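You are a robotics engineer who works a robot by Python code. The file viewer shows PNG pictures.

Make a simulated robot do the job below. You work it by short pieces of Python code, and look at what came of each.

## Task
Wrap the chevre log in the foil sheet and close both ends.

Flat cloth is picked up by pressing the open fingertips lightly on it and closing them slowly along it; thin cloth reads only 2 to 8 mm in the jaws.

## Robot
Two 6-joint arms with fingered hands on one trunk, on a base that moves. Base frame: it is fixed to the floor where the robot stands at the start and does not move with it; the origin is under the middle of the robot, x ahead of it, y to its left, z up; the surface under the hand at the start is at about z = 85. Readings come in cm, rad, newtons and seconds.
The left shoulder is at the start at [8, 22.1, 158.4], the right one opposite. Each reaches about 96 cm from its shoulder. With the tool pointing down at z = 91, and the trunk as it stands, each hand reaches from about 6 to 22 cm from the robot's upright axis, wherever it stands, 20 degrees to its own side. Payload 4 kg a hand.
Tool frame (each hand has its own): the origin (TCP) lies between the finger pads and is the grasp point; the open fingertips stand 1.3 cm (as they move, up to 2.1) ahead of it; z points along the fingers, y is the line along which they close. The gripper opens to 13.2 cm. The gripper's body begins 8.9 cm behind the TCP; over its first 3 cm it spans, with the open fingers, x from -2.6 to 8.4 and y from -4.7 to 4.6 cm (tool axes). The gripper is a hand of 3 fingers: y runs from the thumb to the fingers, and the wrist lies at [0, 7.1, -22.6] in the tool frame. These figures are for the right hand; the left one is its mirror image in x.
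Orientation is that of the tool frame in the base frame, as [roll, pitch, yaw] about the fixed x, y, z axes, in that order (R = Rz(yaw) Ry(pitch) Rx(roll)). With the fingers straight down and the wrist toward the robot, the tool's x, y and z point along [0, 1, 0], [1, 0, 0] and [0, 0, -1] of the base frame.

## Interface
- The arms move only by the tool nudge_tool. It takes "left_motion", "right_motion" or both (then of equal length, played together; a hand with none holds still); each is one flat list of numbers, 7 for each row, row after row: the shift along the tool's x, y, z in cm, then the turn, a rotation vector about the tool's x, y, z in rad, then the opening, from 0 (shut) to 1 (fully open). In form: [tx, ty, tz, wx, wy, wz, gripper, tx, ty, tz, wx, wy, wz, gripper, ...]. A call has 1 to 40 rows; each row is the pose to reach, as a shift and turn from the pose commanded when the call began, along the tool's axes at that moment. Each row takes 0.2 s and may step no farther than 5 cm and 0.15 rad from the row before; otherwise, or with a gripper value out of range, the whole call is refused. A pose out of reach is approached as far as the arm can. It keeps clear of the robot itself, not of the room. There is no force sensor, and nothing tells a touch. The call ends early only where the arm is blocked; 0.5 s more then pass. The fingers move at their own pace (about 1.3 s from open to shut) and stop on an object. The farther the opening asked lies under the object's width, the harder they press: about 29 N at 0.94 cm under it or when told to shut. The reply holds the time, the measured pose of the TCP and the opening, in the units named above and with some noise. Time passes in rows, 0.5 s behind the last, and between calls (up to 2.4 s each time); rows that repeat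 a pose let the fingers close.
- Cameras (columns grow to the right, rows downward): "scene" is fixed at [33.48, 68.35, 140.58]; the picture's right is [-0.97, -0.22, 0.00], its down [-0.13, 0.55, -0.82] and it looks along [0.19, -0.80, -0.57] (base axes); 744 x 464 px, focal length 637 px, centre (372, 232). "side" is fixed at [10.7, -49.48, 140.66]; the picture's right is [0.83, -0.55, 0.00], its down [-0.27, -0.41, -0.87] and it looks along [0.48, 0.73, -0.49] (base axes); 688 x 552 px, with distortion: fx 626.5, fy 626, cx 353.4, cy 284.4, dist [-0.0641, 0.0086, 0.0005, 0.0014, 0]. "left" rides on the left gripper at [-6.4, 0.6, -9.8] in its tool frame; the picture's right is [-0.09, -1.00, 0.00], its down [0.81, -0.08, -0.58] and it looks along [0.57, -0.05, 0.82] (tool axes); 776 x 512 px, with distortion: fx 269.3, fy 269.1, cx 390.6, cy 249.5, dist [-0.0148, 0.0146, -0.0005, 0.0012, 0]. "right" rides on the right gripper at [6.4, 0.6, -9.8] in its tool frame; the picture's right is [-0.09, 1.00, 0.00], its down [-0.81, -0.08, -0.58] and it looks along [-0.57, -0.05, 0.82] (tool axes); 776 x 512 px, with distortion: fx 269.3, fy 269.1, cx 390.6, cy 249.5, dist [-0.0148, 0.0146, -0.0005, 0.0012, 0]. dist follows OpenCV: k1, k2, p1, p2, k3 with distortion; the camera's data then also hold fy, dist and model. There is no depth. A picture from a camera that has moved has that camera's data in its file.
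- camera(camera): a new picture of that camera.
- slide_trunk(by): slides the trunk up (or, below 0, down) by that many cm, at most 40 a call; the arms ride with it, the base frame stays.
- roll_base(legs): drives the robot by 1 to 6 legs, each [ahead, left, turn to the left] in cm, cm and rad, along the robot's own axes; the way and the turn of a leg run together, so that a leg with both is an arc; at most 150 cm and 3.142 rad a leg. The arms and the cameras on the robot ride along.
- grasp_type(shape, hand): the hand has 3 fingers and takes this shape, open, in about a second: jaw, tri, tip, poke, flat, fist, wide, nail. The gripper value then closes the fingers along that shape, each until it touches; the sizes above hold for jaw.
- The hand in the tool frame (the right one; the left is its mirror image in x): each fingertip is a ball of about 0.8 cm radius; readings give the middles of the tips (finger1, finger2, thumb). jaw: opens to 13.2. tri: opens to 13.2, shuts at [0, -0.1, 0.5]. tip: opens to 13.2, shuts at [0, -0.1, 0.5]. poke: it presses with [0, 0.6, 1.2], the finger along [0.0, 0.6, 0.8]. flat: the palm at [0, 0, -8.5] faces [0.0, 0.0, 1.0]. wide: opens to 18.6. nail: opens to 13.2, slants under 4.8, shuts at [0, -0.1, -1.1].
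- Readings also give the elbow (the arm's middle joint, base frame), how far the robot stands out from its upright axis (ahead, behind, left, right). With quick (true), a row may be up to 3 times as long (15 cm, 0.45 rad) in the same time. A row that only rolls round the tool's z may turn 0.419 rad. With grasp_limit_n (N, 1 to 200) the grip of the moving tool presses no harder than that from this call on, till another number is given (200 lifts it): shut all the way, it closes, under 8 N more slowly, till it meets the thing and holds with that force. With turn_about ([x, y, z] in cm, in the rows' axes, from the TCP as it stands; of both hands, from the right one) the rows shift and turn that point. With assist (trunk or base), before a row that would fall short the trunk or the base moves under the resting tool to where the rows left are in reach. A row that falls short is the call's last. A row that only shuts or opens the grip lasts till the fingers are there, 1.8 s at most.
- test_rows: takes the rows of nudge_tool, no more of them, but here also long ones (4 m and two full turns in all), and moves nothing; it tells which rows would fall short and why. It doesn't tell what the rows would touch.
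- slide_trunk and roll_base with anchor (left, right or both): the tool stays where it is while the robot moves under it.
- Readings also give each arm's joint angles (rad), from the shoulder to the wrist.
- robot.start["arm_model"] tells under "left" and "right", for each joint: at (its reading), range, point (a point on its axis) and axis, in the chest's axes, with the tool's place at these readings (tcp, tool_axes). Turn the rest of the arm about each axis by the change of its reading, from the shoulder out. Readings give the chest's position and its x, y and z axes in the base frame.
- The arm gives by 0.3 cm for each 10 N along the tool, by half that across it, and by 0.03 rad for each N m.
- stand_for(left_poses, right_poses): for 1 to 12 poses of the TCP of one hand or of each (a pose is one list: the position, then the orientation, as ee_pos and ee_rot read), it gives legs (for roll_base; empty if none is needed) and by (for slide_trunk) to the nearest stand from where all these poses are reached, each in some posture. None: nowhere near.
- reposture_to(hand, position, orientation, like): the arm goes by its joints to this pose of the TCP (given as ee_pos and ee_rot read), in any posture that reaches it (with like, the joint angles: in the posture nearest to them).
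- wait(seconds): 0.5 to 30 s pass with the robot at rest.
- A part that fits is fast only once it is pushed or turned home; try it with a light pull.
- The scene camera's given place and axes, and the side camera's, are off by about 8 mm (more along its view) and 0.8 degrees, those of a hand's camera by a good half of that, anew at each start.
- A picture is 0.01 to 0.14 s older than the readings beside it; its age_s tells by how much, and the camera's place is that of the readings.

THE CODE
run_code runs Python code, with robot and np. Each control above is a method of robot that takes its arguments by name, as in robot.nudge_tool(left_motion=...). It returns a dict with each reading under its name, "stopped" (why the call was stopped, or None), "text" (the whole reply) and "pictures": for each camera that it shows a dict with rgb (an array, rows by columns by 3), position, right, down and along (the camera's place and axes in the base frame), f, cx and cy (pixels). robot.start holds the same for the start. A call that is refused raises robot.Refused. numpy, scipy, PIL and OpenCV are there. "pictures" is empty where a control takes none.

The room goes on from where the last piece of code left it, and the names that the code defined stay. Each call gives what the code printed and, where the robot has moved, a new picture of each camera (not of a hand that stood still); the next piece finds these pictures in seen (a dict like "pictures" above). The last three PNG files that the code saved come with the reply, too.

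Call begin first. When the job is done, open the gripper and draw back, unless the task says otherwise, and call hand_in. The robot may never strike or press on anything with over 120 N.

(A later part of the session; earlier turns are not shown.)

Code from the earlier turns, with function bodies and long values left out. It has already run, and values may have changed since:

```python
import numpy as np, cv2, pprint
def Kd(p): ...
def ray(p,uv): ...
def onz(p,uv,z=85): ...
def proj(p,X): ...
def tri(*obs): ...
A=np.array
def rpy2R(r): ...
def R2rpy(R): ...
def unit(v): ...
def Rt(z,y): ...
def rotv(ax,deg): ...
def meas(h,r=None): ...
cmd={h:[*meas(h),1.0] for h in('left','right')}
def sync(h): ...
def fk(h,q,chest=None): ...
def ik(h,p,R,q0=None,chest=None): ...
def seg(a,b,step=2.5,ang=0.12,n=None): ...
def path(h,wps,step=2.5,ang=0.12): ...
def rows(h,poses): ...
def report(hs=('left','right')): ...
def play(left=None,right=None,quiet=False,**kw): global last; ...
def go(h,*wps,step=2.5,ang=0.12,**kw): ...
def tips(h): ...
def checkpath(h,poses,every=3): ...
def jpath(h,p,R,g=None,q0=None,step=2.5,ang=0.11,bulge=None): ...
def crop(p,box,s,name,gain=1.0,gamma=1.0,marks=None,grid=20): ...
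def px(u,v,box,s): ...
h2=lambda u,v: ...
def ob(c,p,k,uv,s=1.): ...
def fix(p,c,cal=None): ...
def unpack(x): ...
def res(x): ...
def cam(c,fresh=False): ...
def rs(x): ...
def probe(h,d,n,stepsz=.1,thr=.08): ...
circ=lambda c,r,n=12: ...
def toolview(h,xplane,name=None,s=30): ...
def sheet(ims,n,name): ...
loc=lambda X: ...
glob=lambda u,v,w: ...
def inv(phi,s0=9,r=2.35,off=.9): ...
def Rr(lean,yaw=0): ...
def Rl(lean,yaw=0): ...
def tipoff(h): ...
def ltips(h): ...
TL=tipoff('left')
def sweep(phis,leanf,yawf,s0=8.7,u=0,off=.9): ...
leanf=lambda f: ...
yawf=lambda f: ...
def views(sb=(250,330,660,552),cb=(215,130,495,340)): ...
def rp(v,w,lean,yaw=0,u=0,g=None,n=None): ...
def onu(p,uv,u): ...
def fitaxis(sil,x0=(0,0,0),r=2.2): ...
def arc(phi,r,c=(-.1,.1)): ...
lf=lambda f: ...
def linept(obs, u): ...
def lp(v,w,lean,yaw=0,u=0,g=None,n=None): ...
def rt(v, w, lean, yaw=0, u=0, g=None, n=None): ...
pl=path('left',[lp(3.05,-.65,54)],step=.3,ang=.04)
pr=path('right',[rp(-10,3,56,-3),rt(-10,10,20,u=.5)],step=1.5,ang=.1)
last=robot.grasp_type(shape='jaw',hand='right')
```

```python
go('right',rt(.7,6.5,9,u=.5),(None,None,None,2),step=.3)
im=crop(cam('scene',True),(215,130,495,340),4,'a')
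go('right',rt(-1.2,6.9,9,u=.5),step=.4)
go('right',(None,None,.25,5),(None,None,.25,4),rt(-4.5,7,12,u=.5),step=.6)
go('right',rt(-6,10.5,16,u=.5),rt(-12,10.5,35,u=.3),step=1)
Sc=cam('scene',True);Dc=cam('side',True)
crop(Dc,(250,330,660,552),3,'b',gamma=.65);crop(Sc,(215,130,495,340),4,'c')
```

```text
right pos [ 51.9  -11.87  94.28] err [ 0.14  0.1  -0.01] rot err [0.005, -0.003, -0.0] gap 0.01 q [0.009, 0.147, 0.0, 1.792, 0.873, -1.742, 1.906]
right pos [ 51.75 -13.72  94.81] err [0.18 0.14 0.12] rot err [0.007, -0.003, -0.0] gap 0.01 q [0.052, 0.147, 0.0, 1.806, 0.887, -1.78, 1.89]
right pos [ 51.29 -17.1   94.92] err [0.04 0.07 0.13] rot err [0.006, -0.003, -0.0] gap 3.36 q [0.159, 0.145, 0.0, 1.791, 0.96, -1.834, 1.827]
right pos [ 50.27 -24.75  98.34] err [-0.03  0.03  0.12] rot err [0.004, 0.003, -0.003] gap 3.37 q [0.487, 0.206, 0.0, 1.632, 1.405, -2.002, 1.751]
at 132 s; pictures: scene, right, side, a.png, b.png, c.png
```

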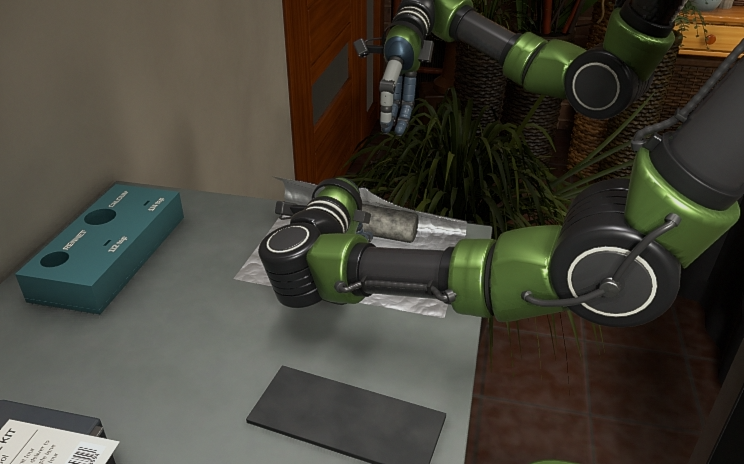

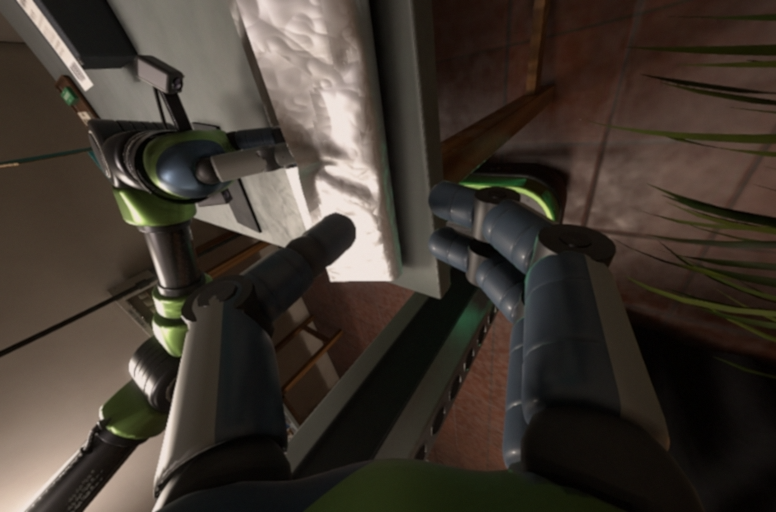

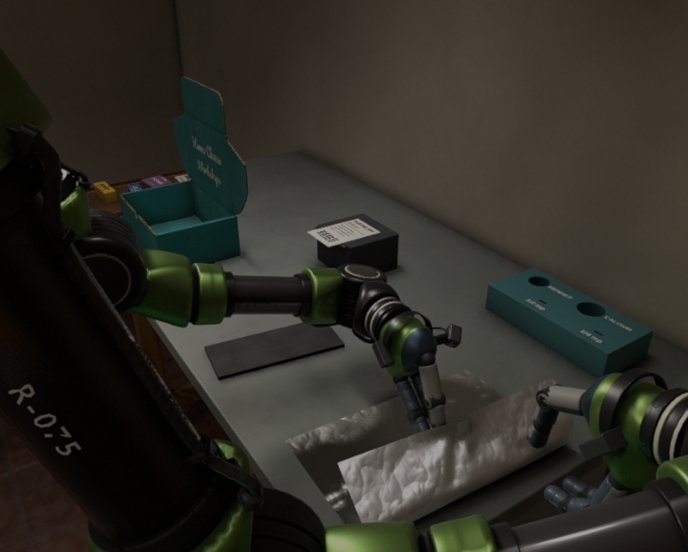

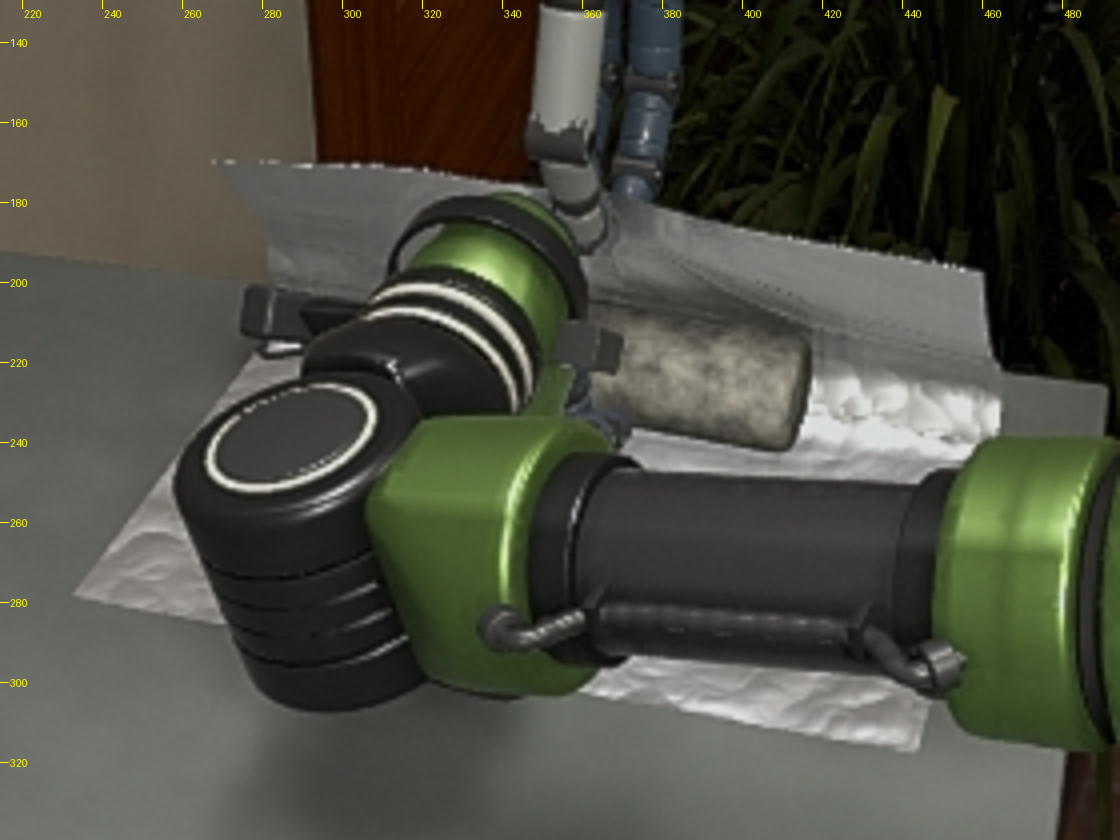

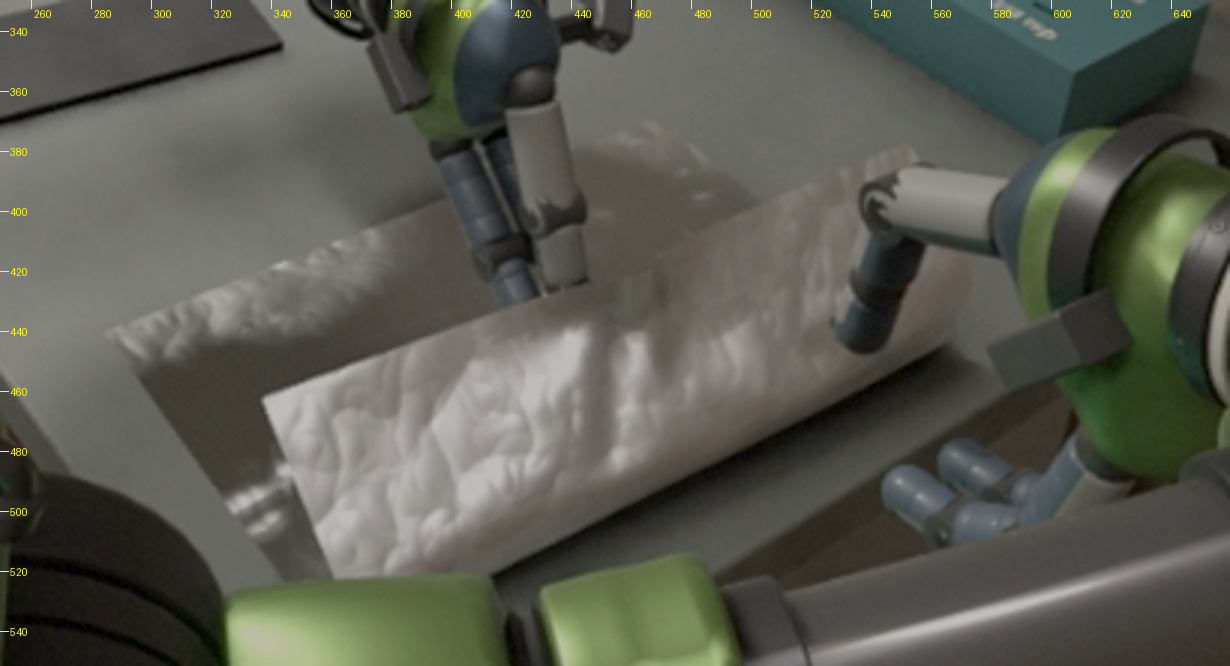

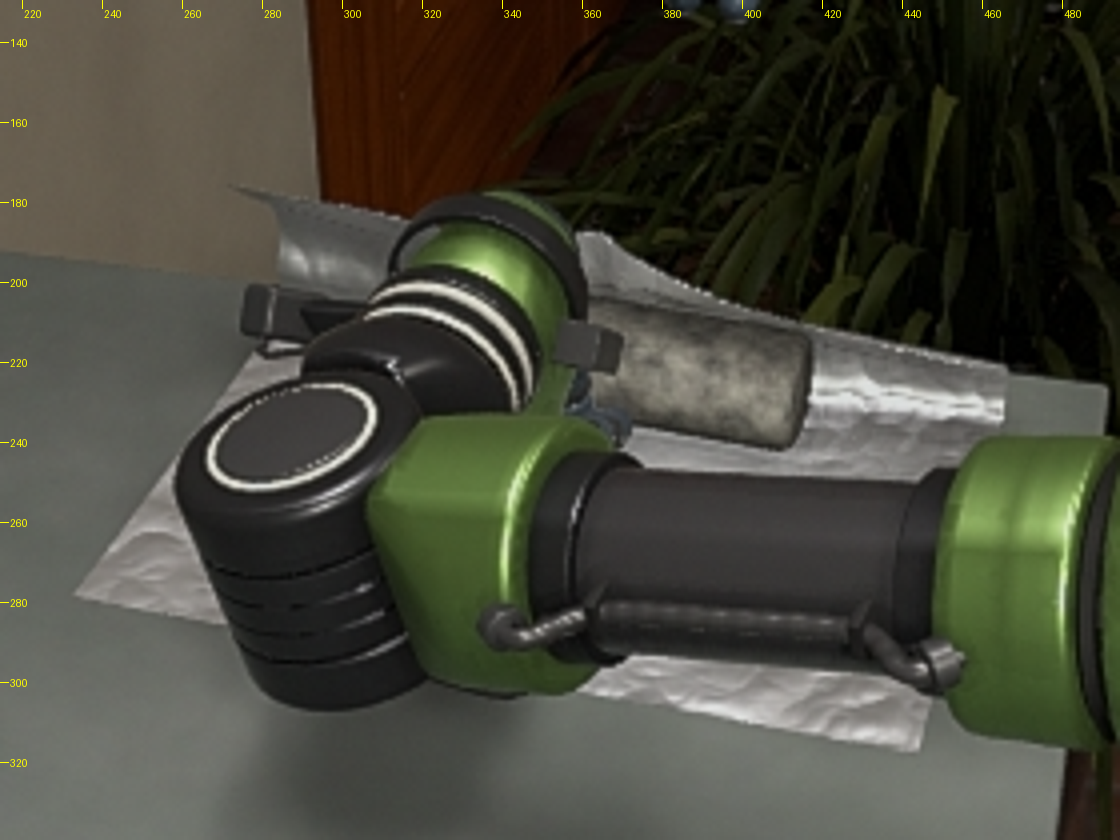

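```python
b1=(215,130);b2=(250,330)
print('far',*[(loc(X),e) for X,e in[tri((Sc,px(232,186,b1,4)),(Dc,px(912,145,b2,3)))]])
print('near',*[(loc(X),e) for X,e in[tri((cam('right'),(329,279)),(Dc,px(263,400,b2,3)))]])
print('mid',*[(loc(X),e) for X,e in[tri((Sc,px(600,235,b1,4)),(Dc,px(625,272,b2,3)))]])
print('NL',loc(onz(Sc,px(920,751,b1,4),85.1)),'FL',loc(onz(Sc,px(75,595,b1,4),85.1)))
print('right bottom',loc(onz(Dc,px(500,575,b2,3),86)),loc(onz(Dc,px(950,342,b2,3),86)))
Lc=cam('left',True);crop(Lc,(150,0,776,450),2,'b',gamma=.8)
go('right',rt(-12,8,40,u=.3),step=1)
last=robot.grasp_type(shape='flat',hand='right');cmd['right'][2]=1
last=robot.wait(seconds=.6);TR=tipoff('right');print(TR)
```

```text
far (array([14.78,  1.65,  6.06]), [0.19, 0.19])
near (array([-14.44,   3.35,   4.29]), [0.17, 0.17])
mid (array([-0.04,  1.14,  6.05]), [0.16, 0.16])
NL [-15.66  15.73  -2.25] FL [14.27 16.93 -2.25]
right bottom [-8.37 -3.58 -1.35] [14.91 -2.48 -1.35]
right pos [ 50.28 -24.64  95.8 ] err [-0.02  0.17  0.11] rot err [0.009, 0.001, -0.001] gap 3.37 q [0.511, 0.211, 0.0, 1.499, 1.45, -1.997, 1.648]
[-0.    2.4   1.66]
at 134 s; pictures: scene, right, side, b.png
```

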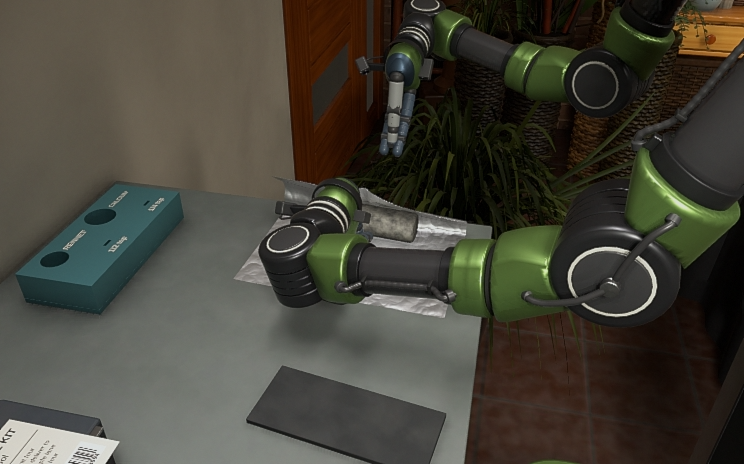

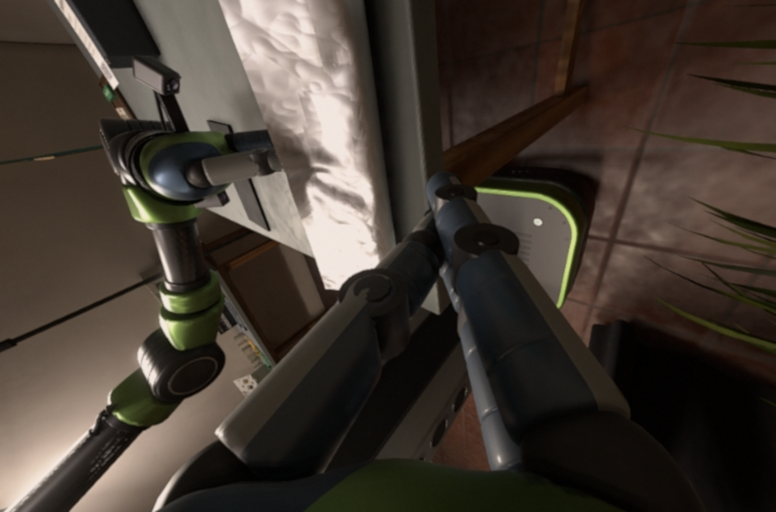

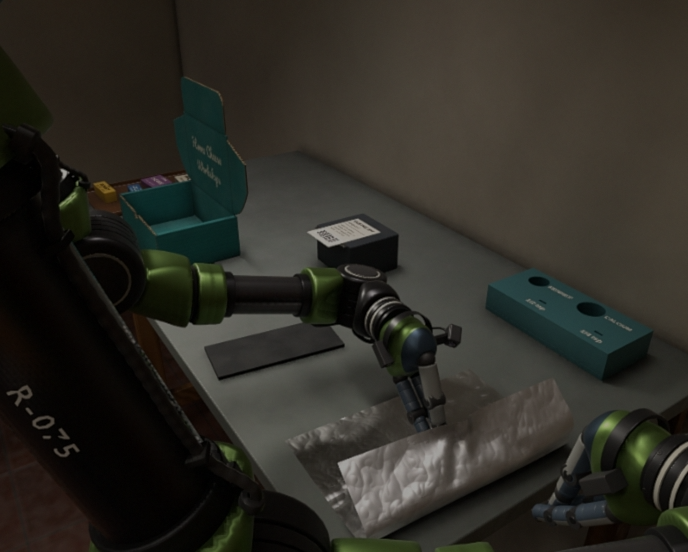

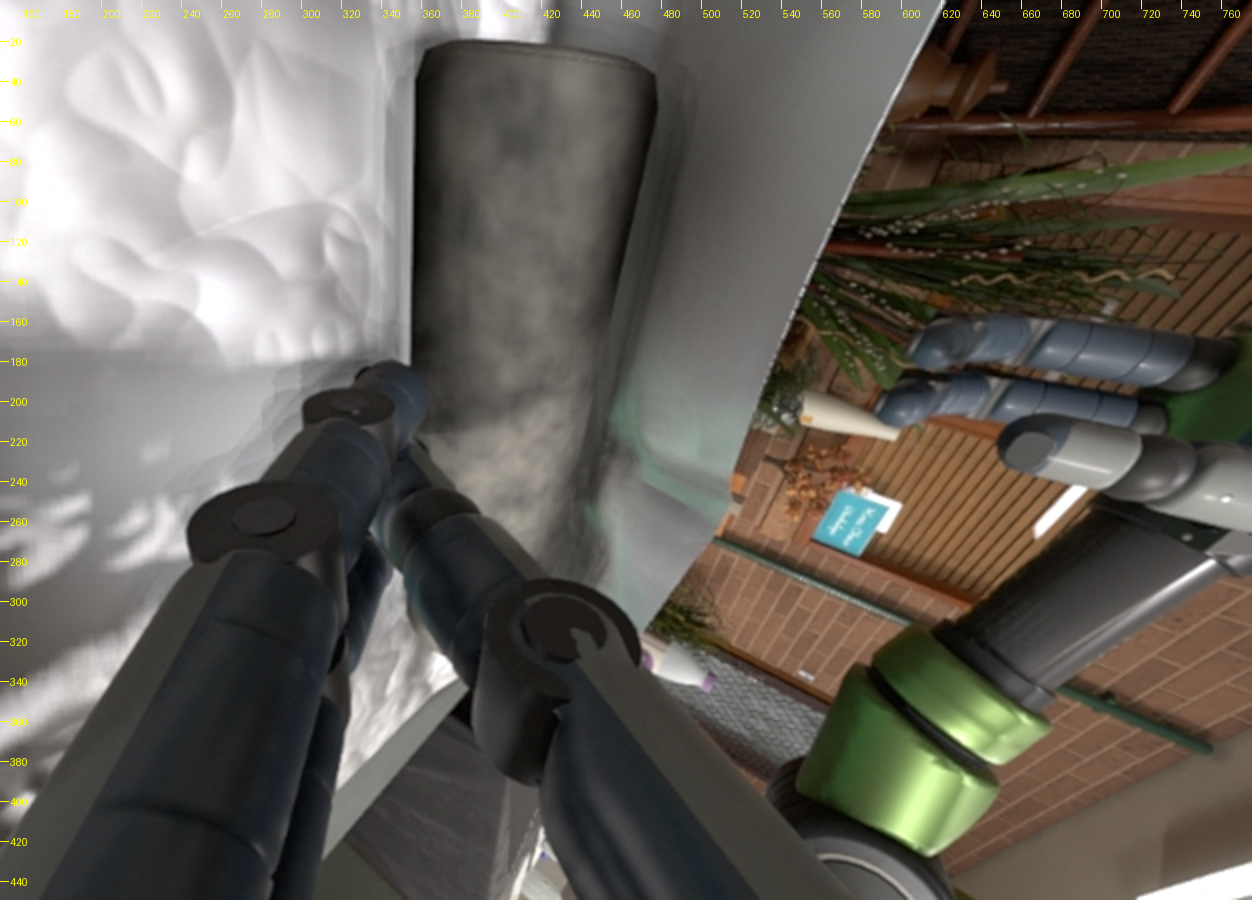

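```python
pr=path('right',[rp(-7,.3,55,u=.3),rp(-3.35,-.2,55,u=.3,n=8),(None,None,None,1)],step=1.2,ang=.08);checkpath('right',pr,5)
play(right=pr);print(ltips('right'))
crop(cam('side',True),(250,330,660,552),3,'a',gamma=.65)
c0=(-.1,.15)
pr=path('right',[rp(*arc(f,3.15,c0),np.interp(f,[85,135],[55,45]),u=.3,n=1) for f in range(85,136,5)]+[(None,None,None,2)])
play(right=pr);print(ltips('right'),last['right_fingertips'])
crop(cam('left',True),(150,0,776,450),2,'b',gamma=.8);crop(cam('scene',True),(215,130,495,340),4,'c')
```

```text
0 [ 50.37 -24.05  94.96] [ 0.5   0.22  0.    1.44  1.46 -1.98  1.61] 0.0
5 [ 50.74 -20.28  91.3 ] [ 0.46  0.23  0.    1.2   1.57 -1.94  1.44] 0.0
10 [ 51.   -17.71  90.32] [ 0.41  0.22  0.    1.16  1.6  -1.89  1.4 ] 0.0
15 [ 51.17 -15.89  90.07] [ 0.37  0.21  0.    1.17  1.6  -1.86  1.39] 0.0
right pos [ 51.12 -16.    90.17] err [-0.05 -0.11  0.1 ] rot err [0.004, 0.001, -0.006] gap 0.0 q [0.379, 0.187, 0.0, 1.204, 1.613, -1.857, 1.408]
[[ 1.43 -3.45 -0.1 ]
 [-0.94 -3.33  0.06]
 [ 0.28 -4.48  0.97]]
right pos [ 51.34 -14.38  92.75] err [ 0.02 -0.01  0.16] rot err [0.004, 0.003, -0.004] gap 0.0 q [0.309, 0.133, 0.0, 1.459, 1.491, -1.777, 1.574]
[[ 1.49 -2.32  2.52]
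 [-0.88 -2.18  2.67]
 [ 0.33 -3.2   3.75]] [[1.18, 2.4, 1.66], [-1.19, 2.21, 1.66], [0.02, 2.15, 0.17]]
at 143 s; pictures: scene, right, side, a.png, b.png, c.png
```

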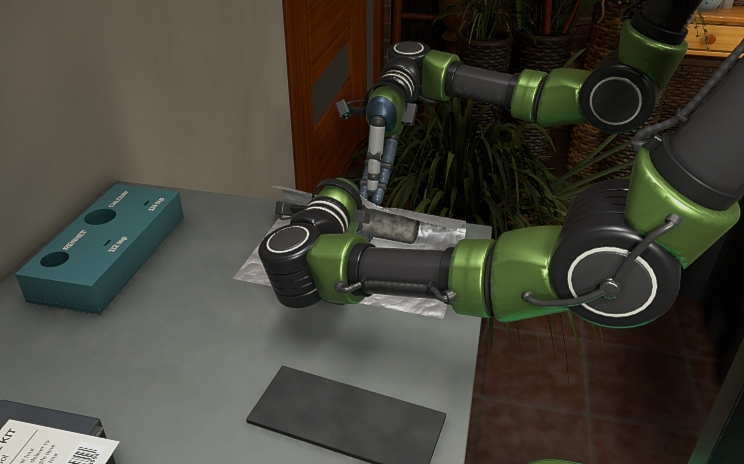

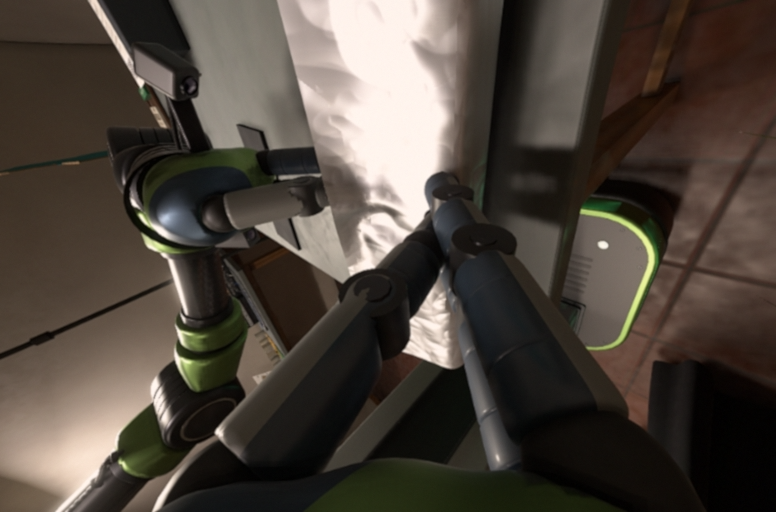

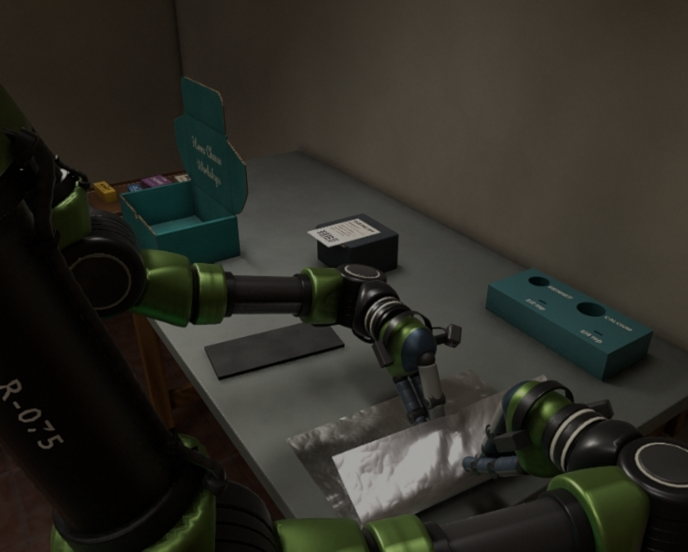

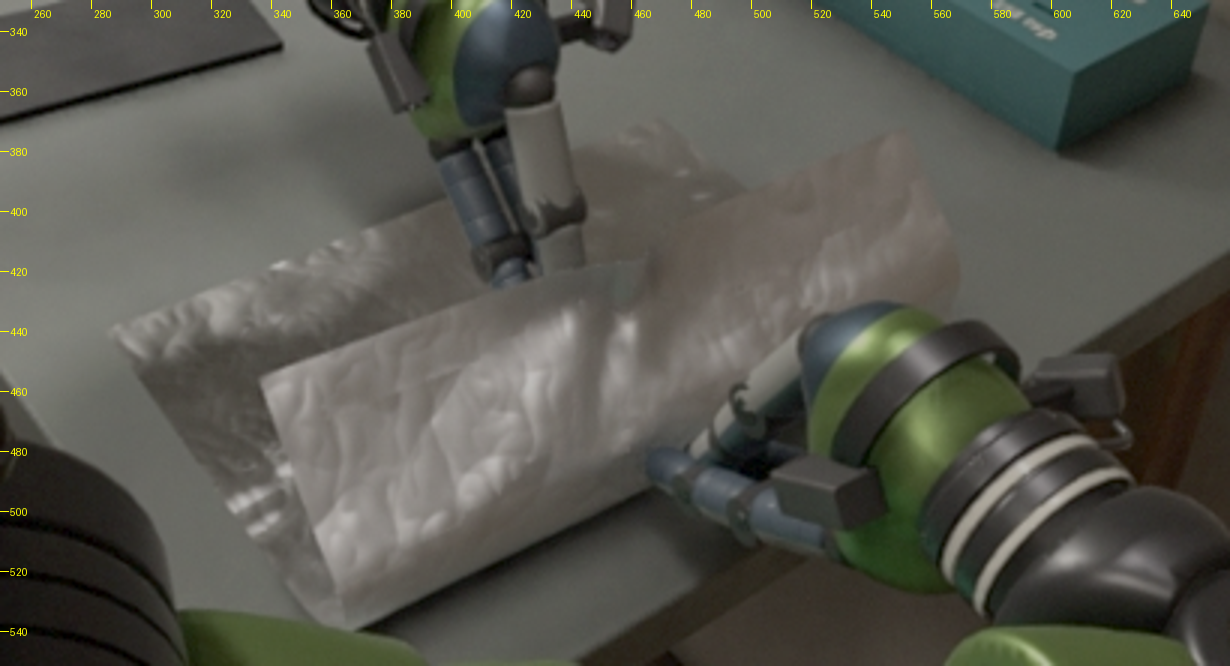

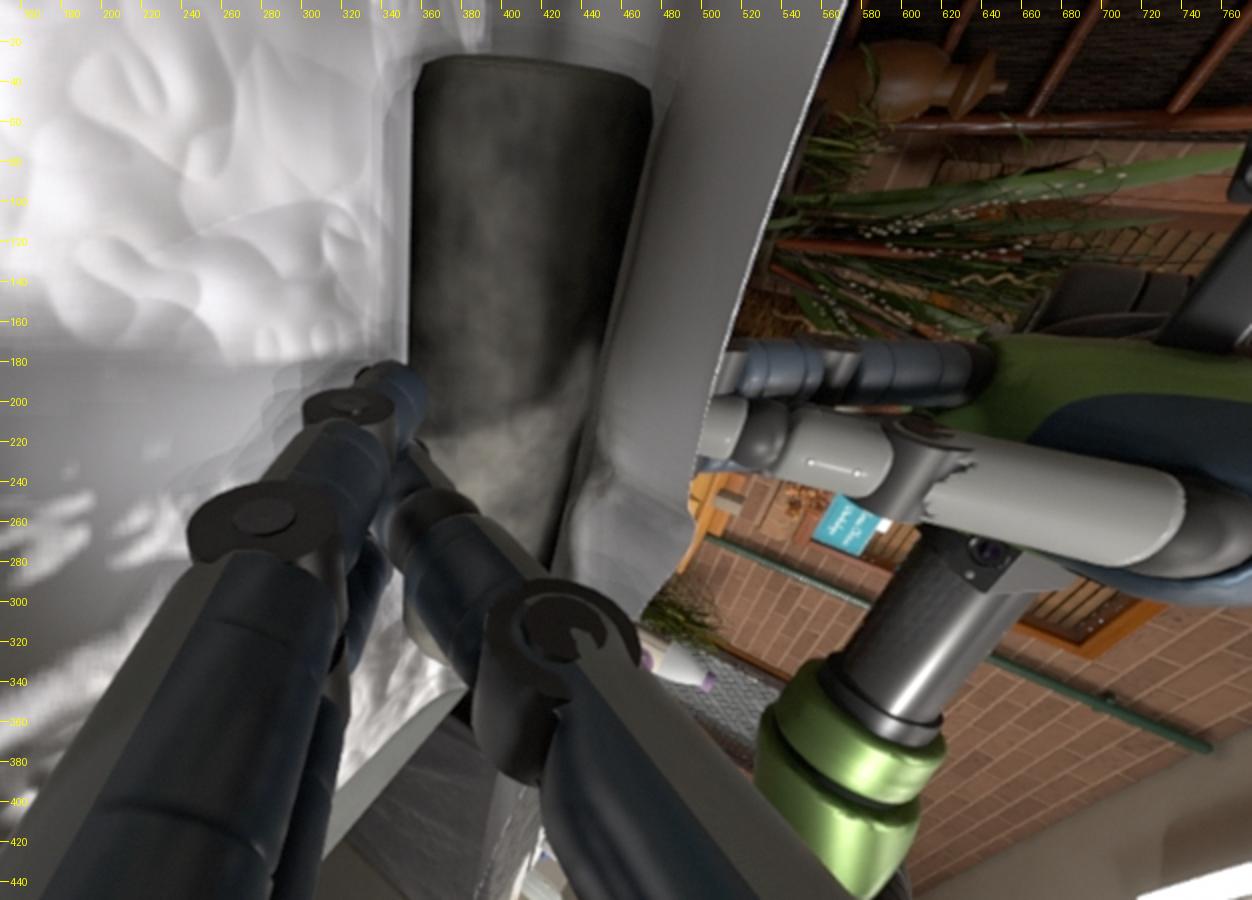

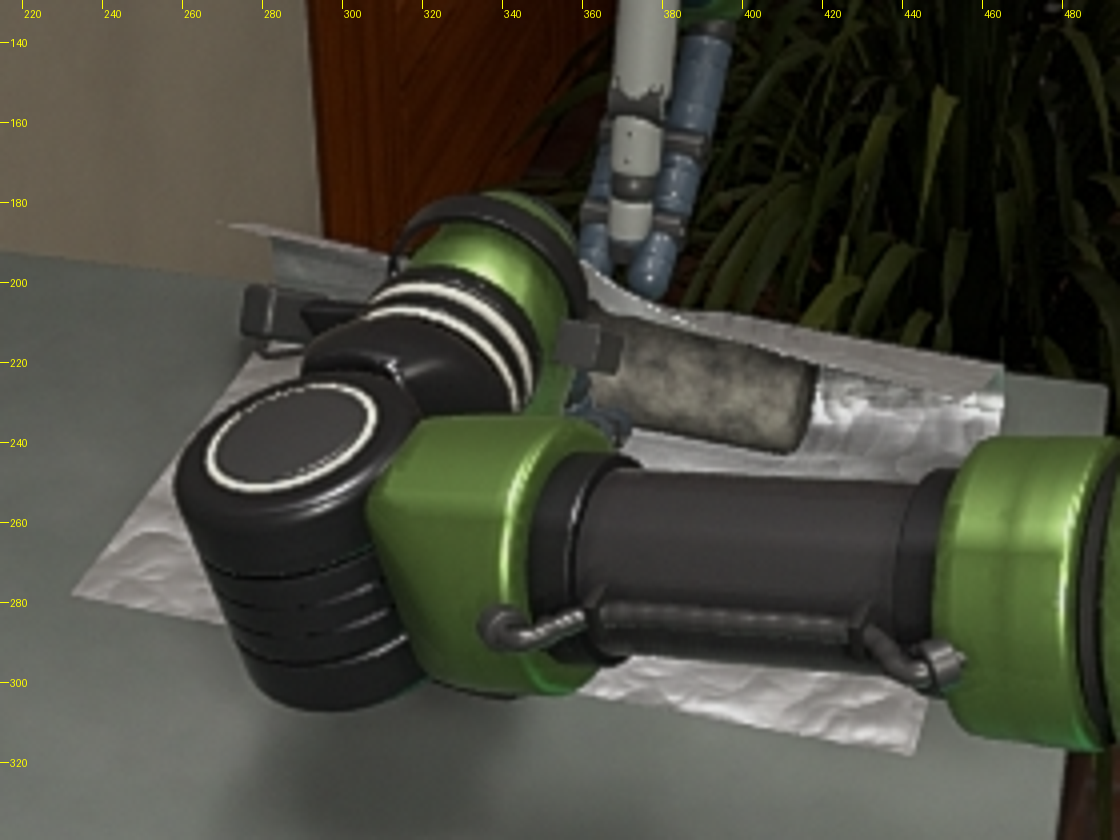

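```python
pl=path('left',[lp(8.5,0,54),lp(9,8,35),lp(1.6,7.2,25),(None,None,None,1)],step=1,ang=.08);checkpath('left',pl,6)
play(left=pl);print(ltips('left'),ltips('right'))
Sc=cam('scene',True);Dc=cam('side',True);Lc=cam('left',True)
crop(Dc,(250,330,660,552),3,'a',gamma=.65);crop(Sc,(215,130,495,340),4,'c')
```

```text
0 [51.58 -8.65 89.66] [-0.18  0.29  0.    1.06  1.66 -1.5   1.34] 0.0
6 [52.02 -4.18 91.18] [-0.09  0.26  0.    1.17  1.6  -1.58  1.43] 0.0
12 [51.99 -4.5  97.06] [-0.16  0.23  0.    1.53  1.34 -1.55  1.77] 0.0
18 [51.51 -9.43 97.41] [-0.31  0.27  0.    1.57  1.16 -1.48  1.9 ] 0.0
22 [ 51.22 -12.37  97.03] [-0.39  0.3   0.    1.55  1.07 -1.43  1.95] 0.0
left pos [ 51.34 -12.36  96.78] err [ 0.12  0.01 -0.25] rot err [0.005, -0.004, 0.0] gap 0.02 q [-0.396, 0.291, 0.0, 1.56, 1.059, -1.431, 1.951]
[[ 1.36  1.6   6.94]
 [-1.11  1.66  6.97]
 [ 0.14  2.02  8.46]] [[ 1.5  -2.37  2.52]
 [-0.87 -2.23  2.67]
 [ 0.26 -3.46  3.63]]
at 150 s; pictures: scene, left, side, a.png, c.png
```

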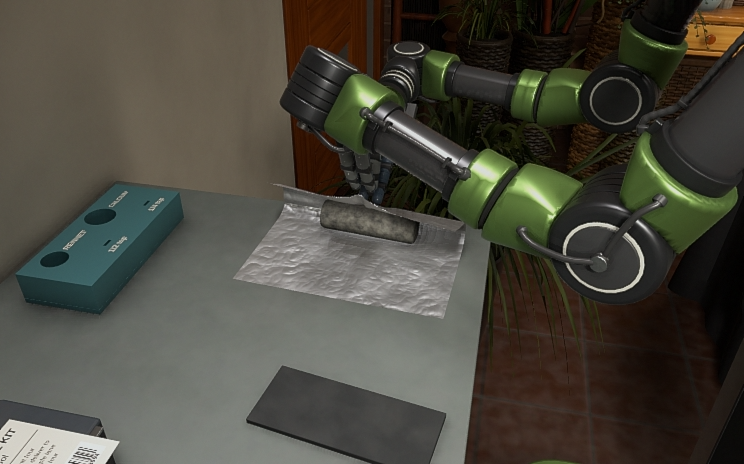

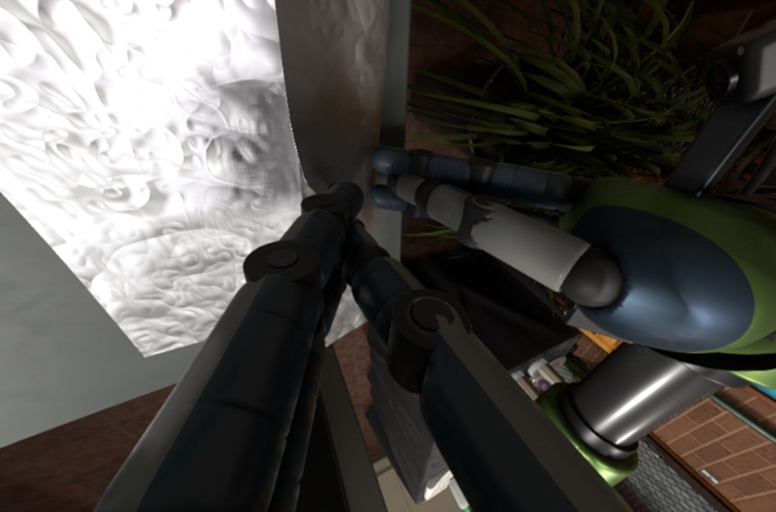

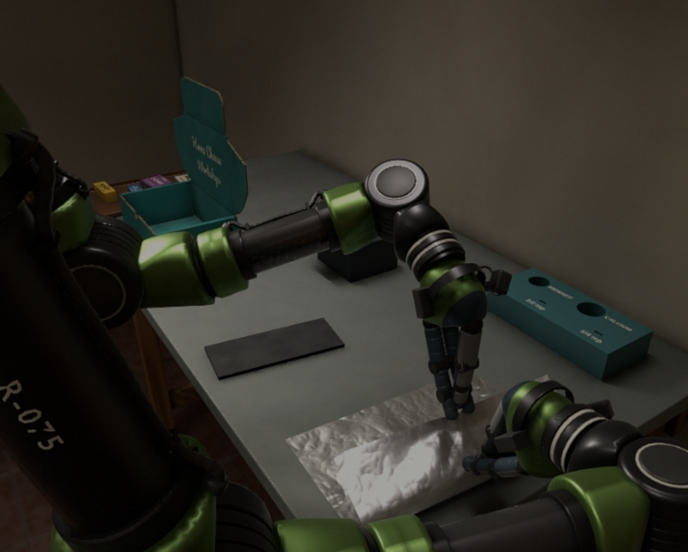

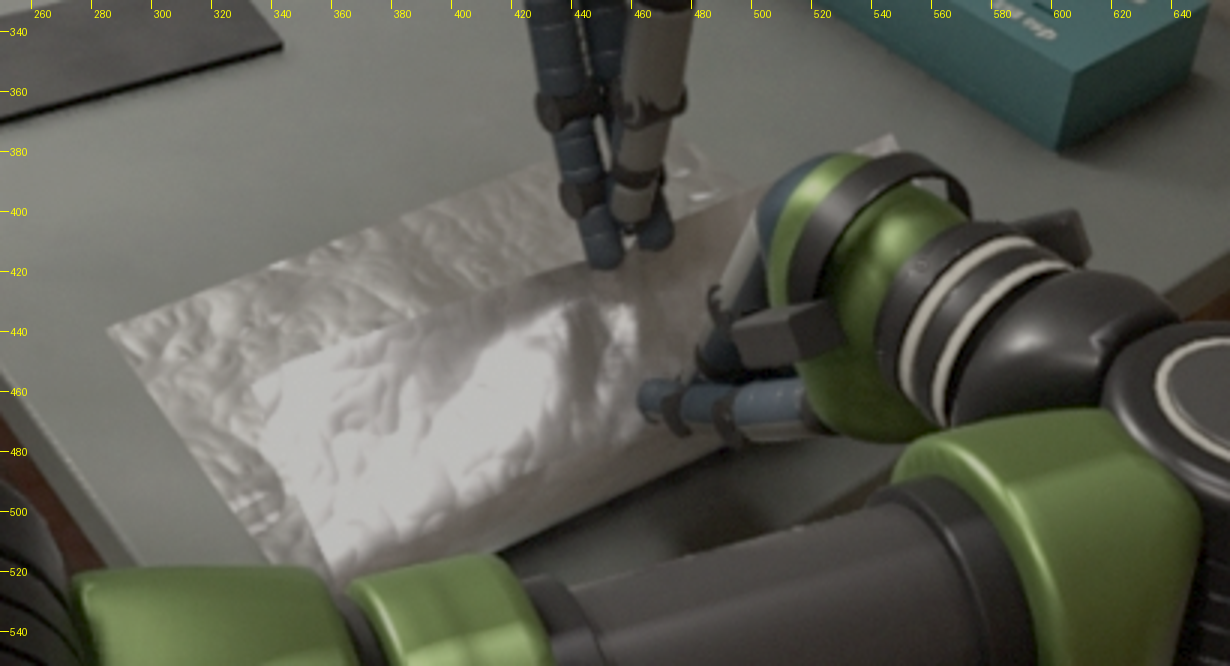

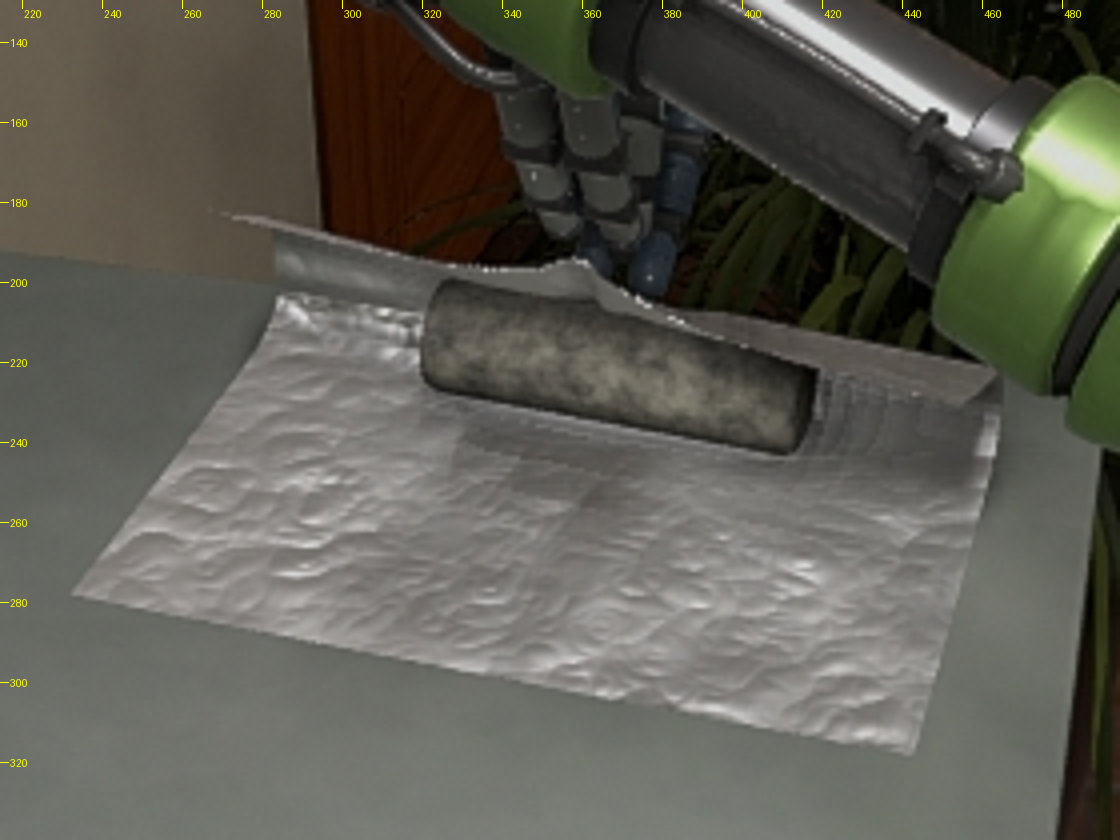

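```python
print('mid edge',onu(Sc,px(580,260,b1,4),0.2))
c0=(-.05,.1)
lfl=lambda f:np.interp(f,[190,240,295],[28,38,50])
pl=path('left',[lp(0.2,6.3,25),lp(.5,4.6,26),lp(*arc(195,3.5,c0),28)]+[lp(*arc(f,3.35,c0),lfl(f),n=1) for f in range(200,241,5)]+[(None,None,None,2)],step=.4)
play(left=pl);print(ltips('left'),ltips('right'))
Sc=cam('scene',True);Dc=cam('side',True)
crop(Dc,(250,330,660,552),3,'a',gamma=.65);crop(Sc,(215,130,495,340),4,'c');crop(cam('right',True),(100,0,600,450),2,'b',gamma=.8)
```

```text
mid edge [0.2  3.11 6.18]
left pos [ 51.55 -10.52  91.68] err [ 0.15  0.01 -0.18] rot err [-0.001, -0.005, 0.001] gap 0.02 q [-0.284, 0.243, 0.0, 1.36, 1.351, -1.393, 1.635]
[[ 1.35  2.79  1.75]
 [-0.99  2.75  1.71]
 [ 0.18  3.6   2.97]] [[ 1.5  -2.35  2.52]
 [-0.87 -2.21  2.67]
 [ 0.26 -3.44  3.63]]
at 156 s; pictures: scene, left, side, a.png, c.png, b.png
```

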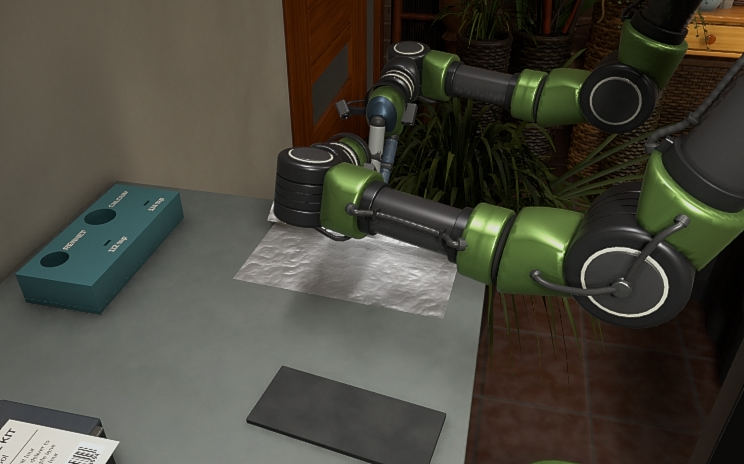

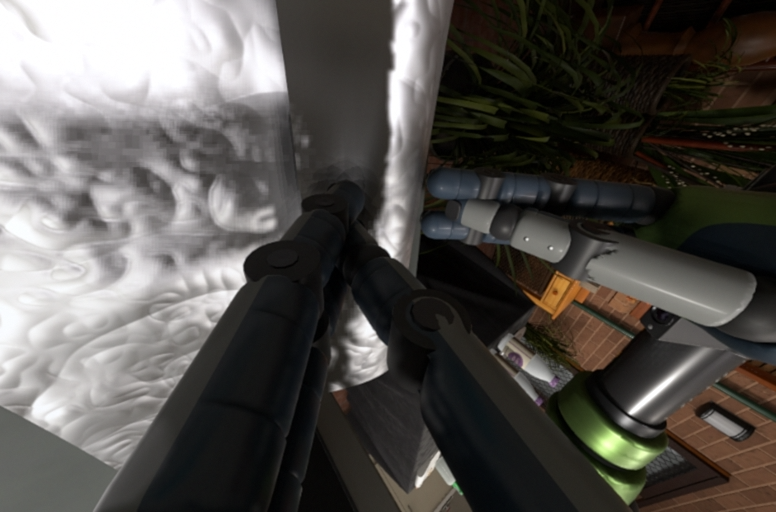

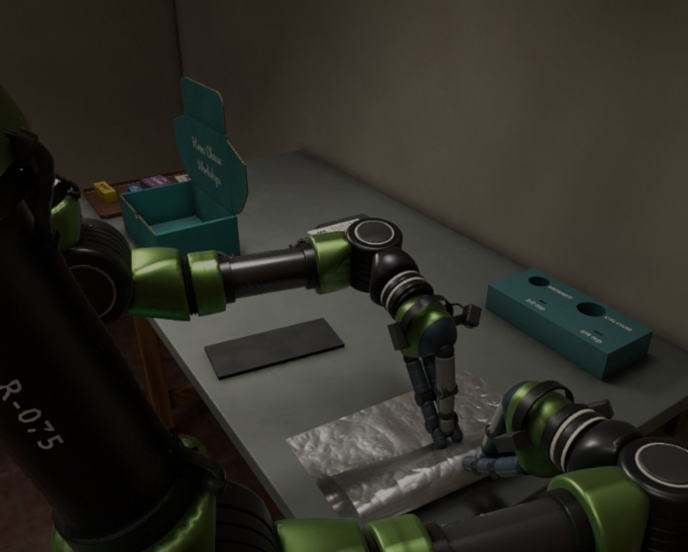

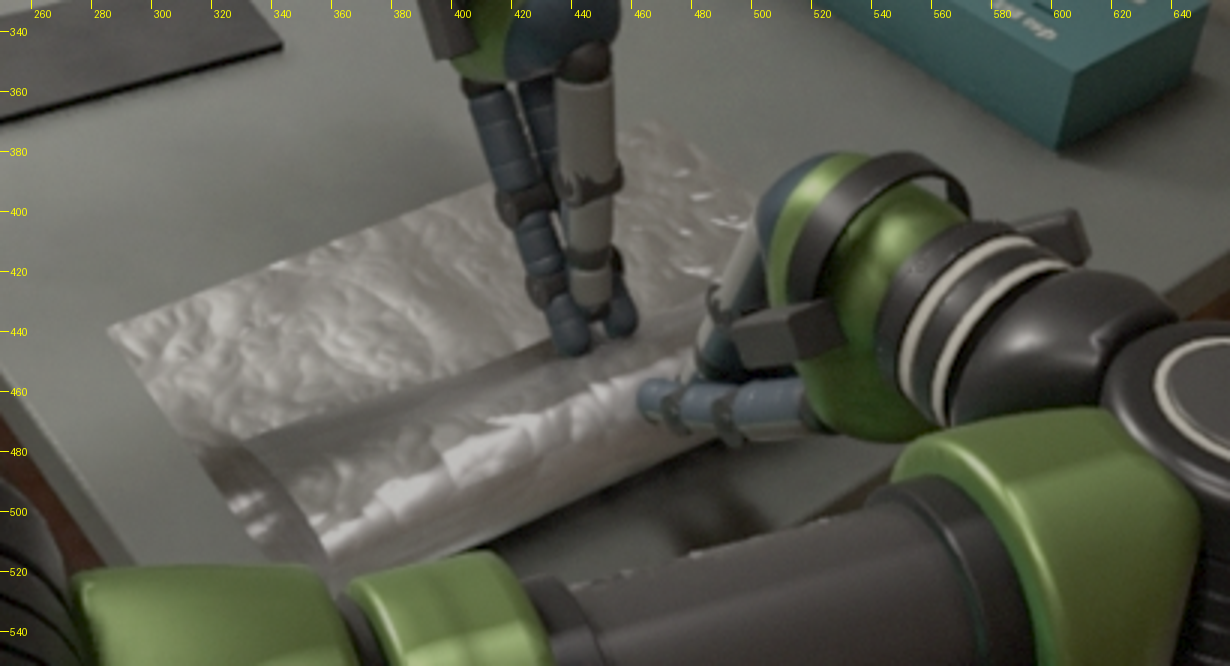

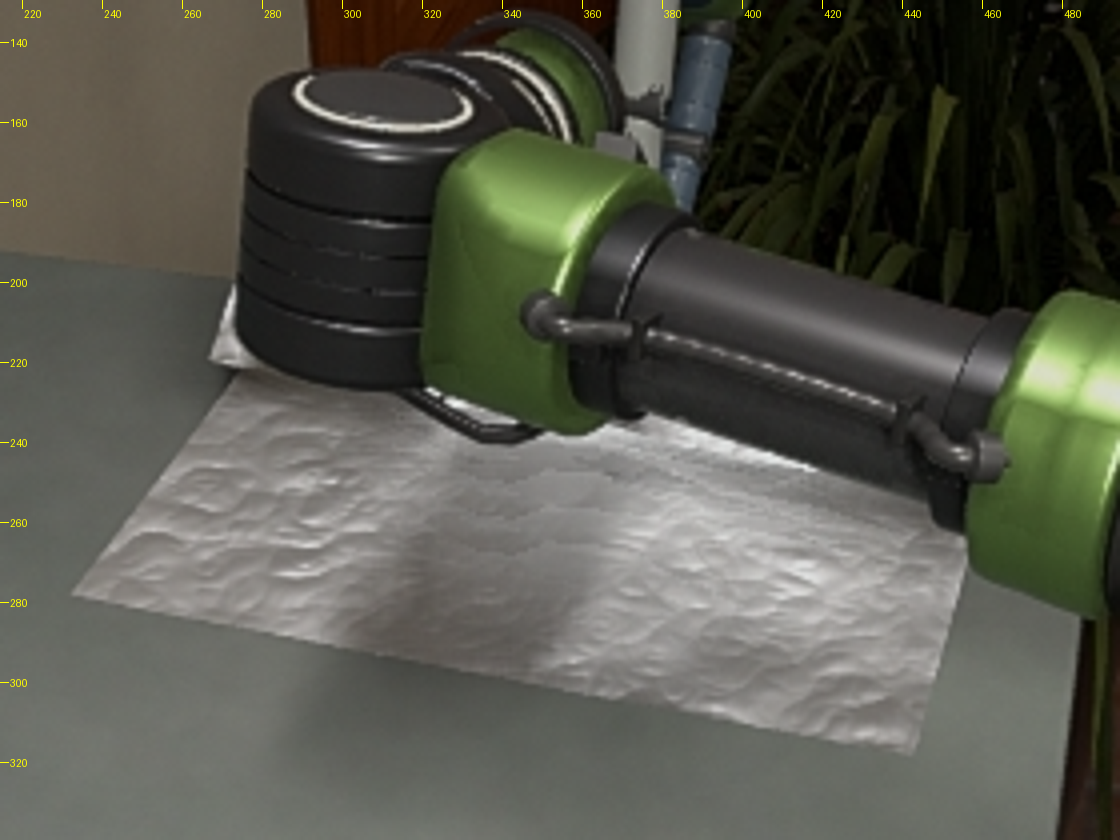

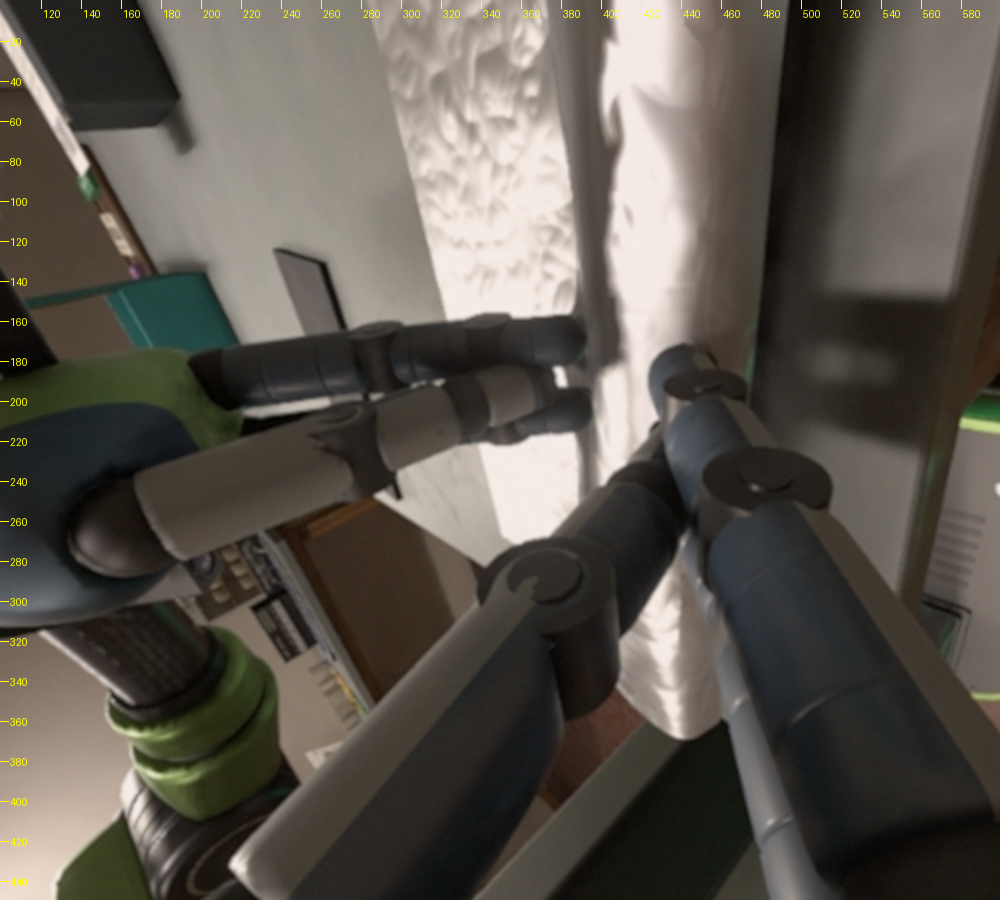

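```python
pl=path('left',[lp(*arc(f,3.3,c0),lfl(f),n=1) for f in range(245,286,5)]+[(None,None,None,2)],step=.4)
play(left=pl);print(ltips('left'),ltips('right'),last['left_fingertips'])
Sc=cam('scene',True);Dc=cam('side',True)
crop(Dc,(250,330,660,552),3,'a',gamma=.65);crop(Sc,(215,130,495,340),4,'c');crop(cam('left',True),(150,0,650,450),2,'b',gamma=.7)
```

```text
left pos [51.62 -9.76 89.2 ] err [ 0.15  0.01 -0.23] rot err [0.002, -0.001, -0.001] gap 0.02 q [-0.227, 0.26, 0.0, 1.161, 1.552, -1.438, 1.421]
[[ 1.39  3.14 -0.94]
 [-1.04  3.28 -0.99]
 [ 0.17  4.12  0.25]] [[ 1.5  -2.34  2.52]
 [-0.87 -2.2   2.67]
 [ 0.26 -3.43  3.63]] [[-1.24, 2.28, 1.64], [1.19, 2.41, 1.57], [-0.02, 2.06, 0.12]]
at 159 s; pictures: scene, left, side, a.png, c.png, b.png
```

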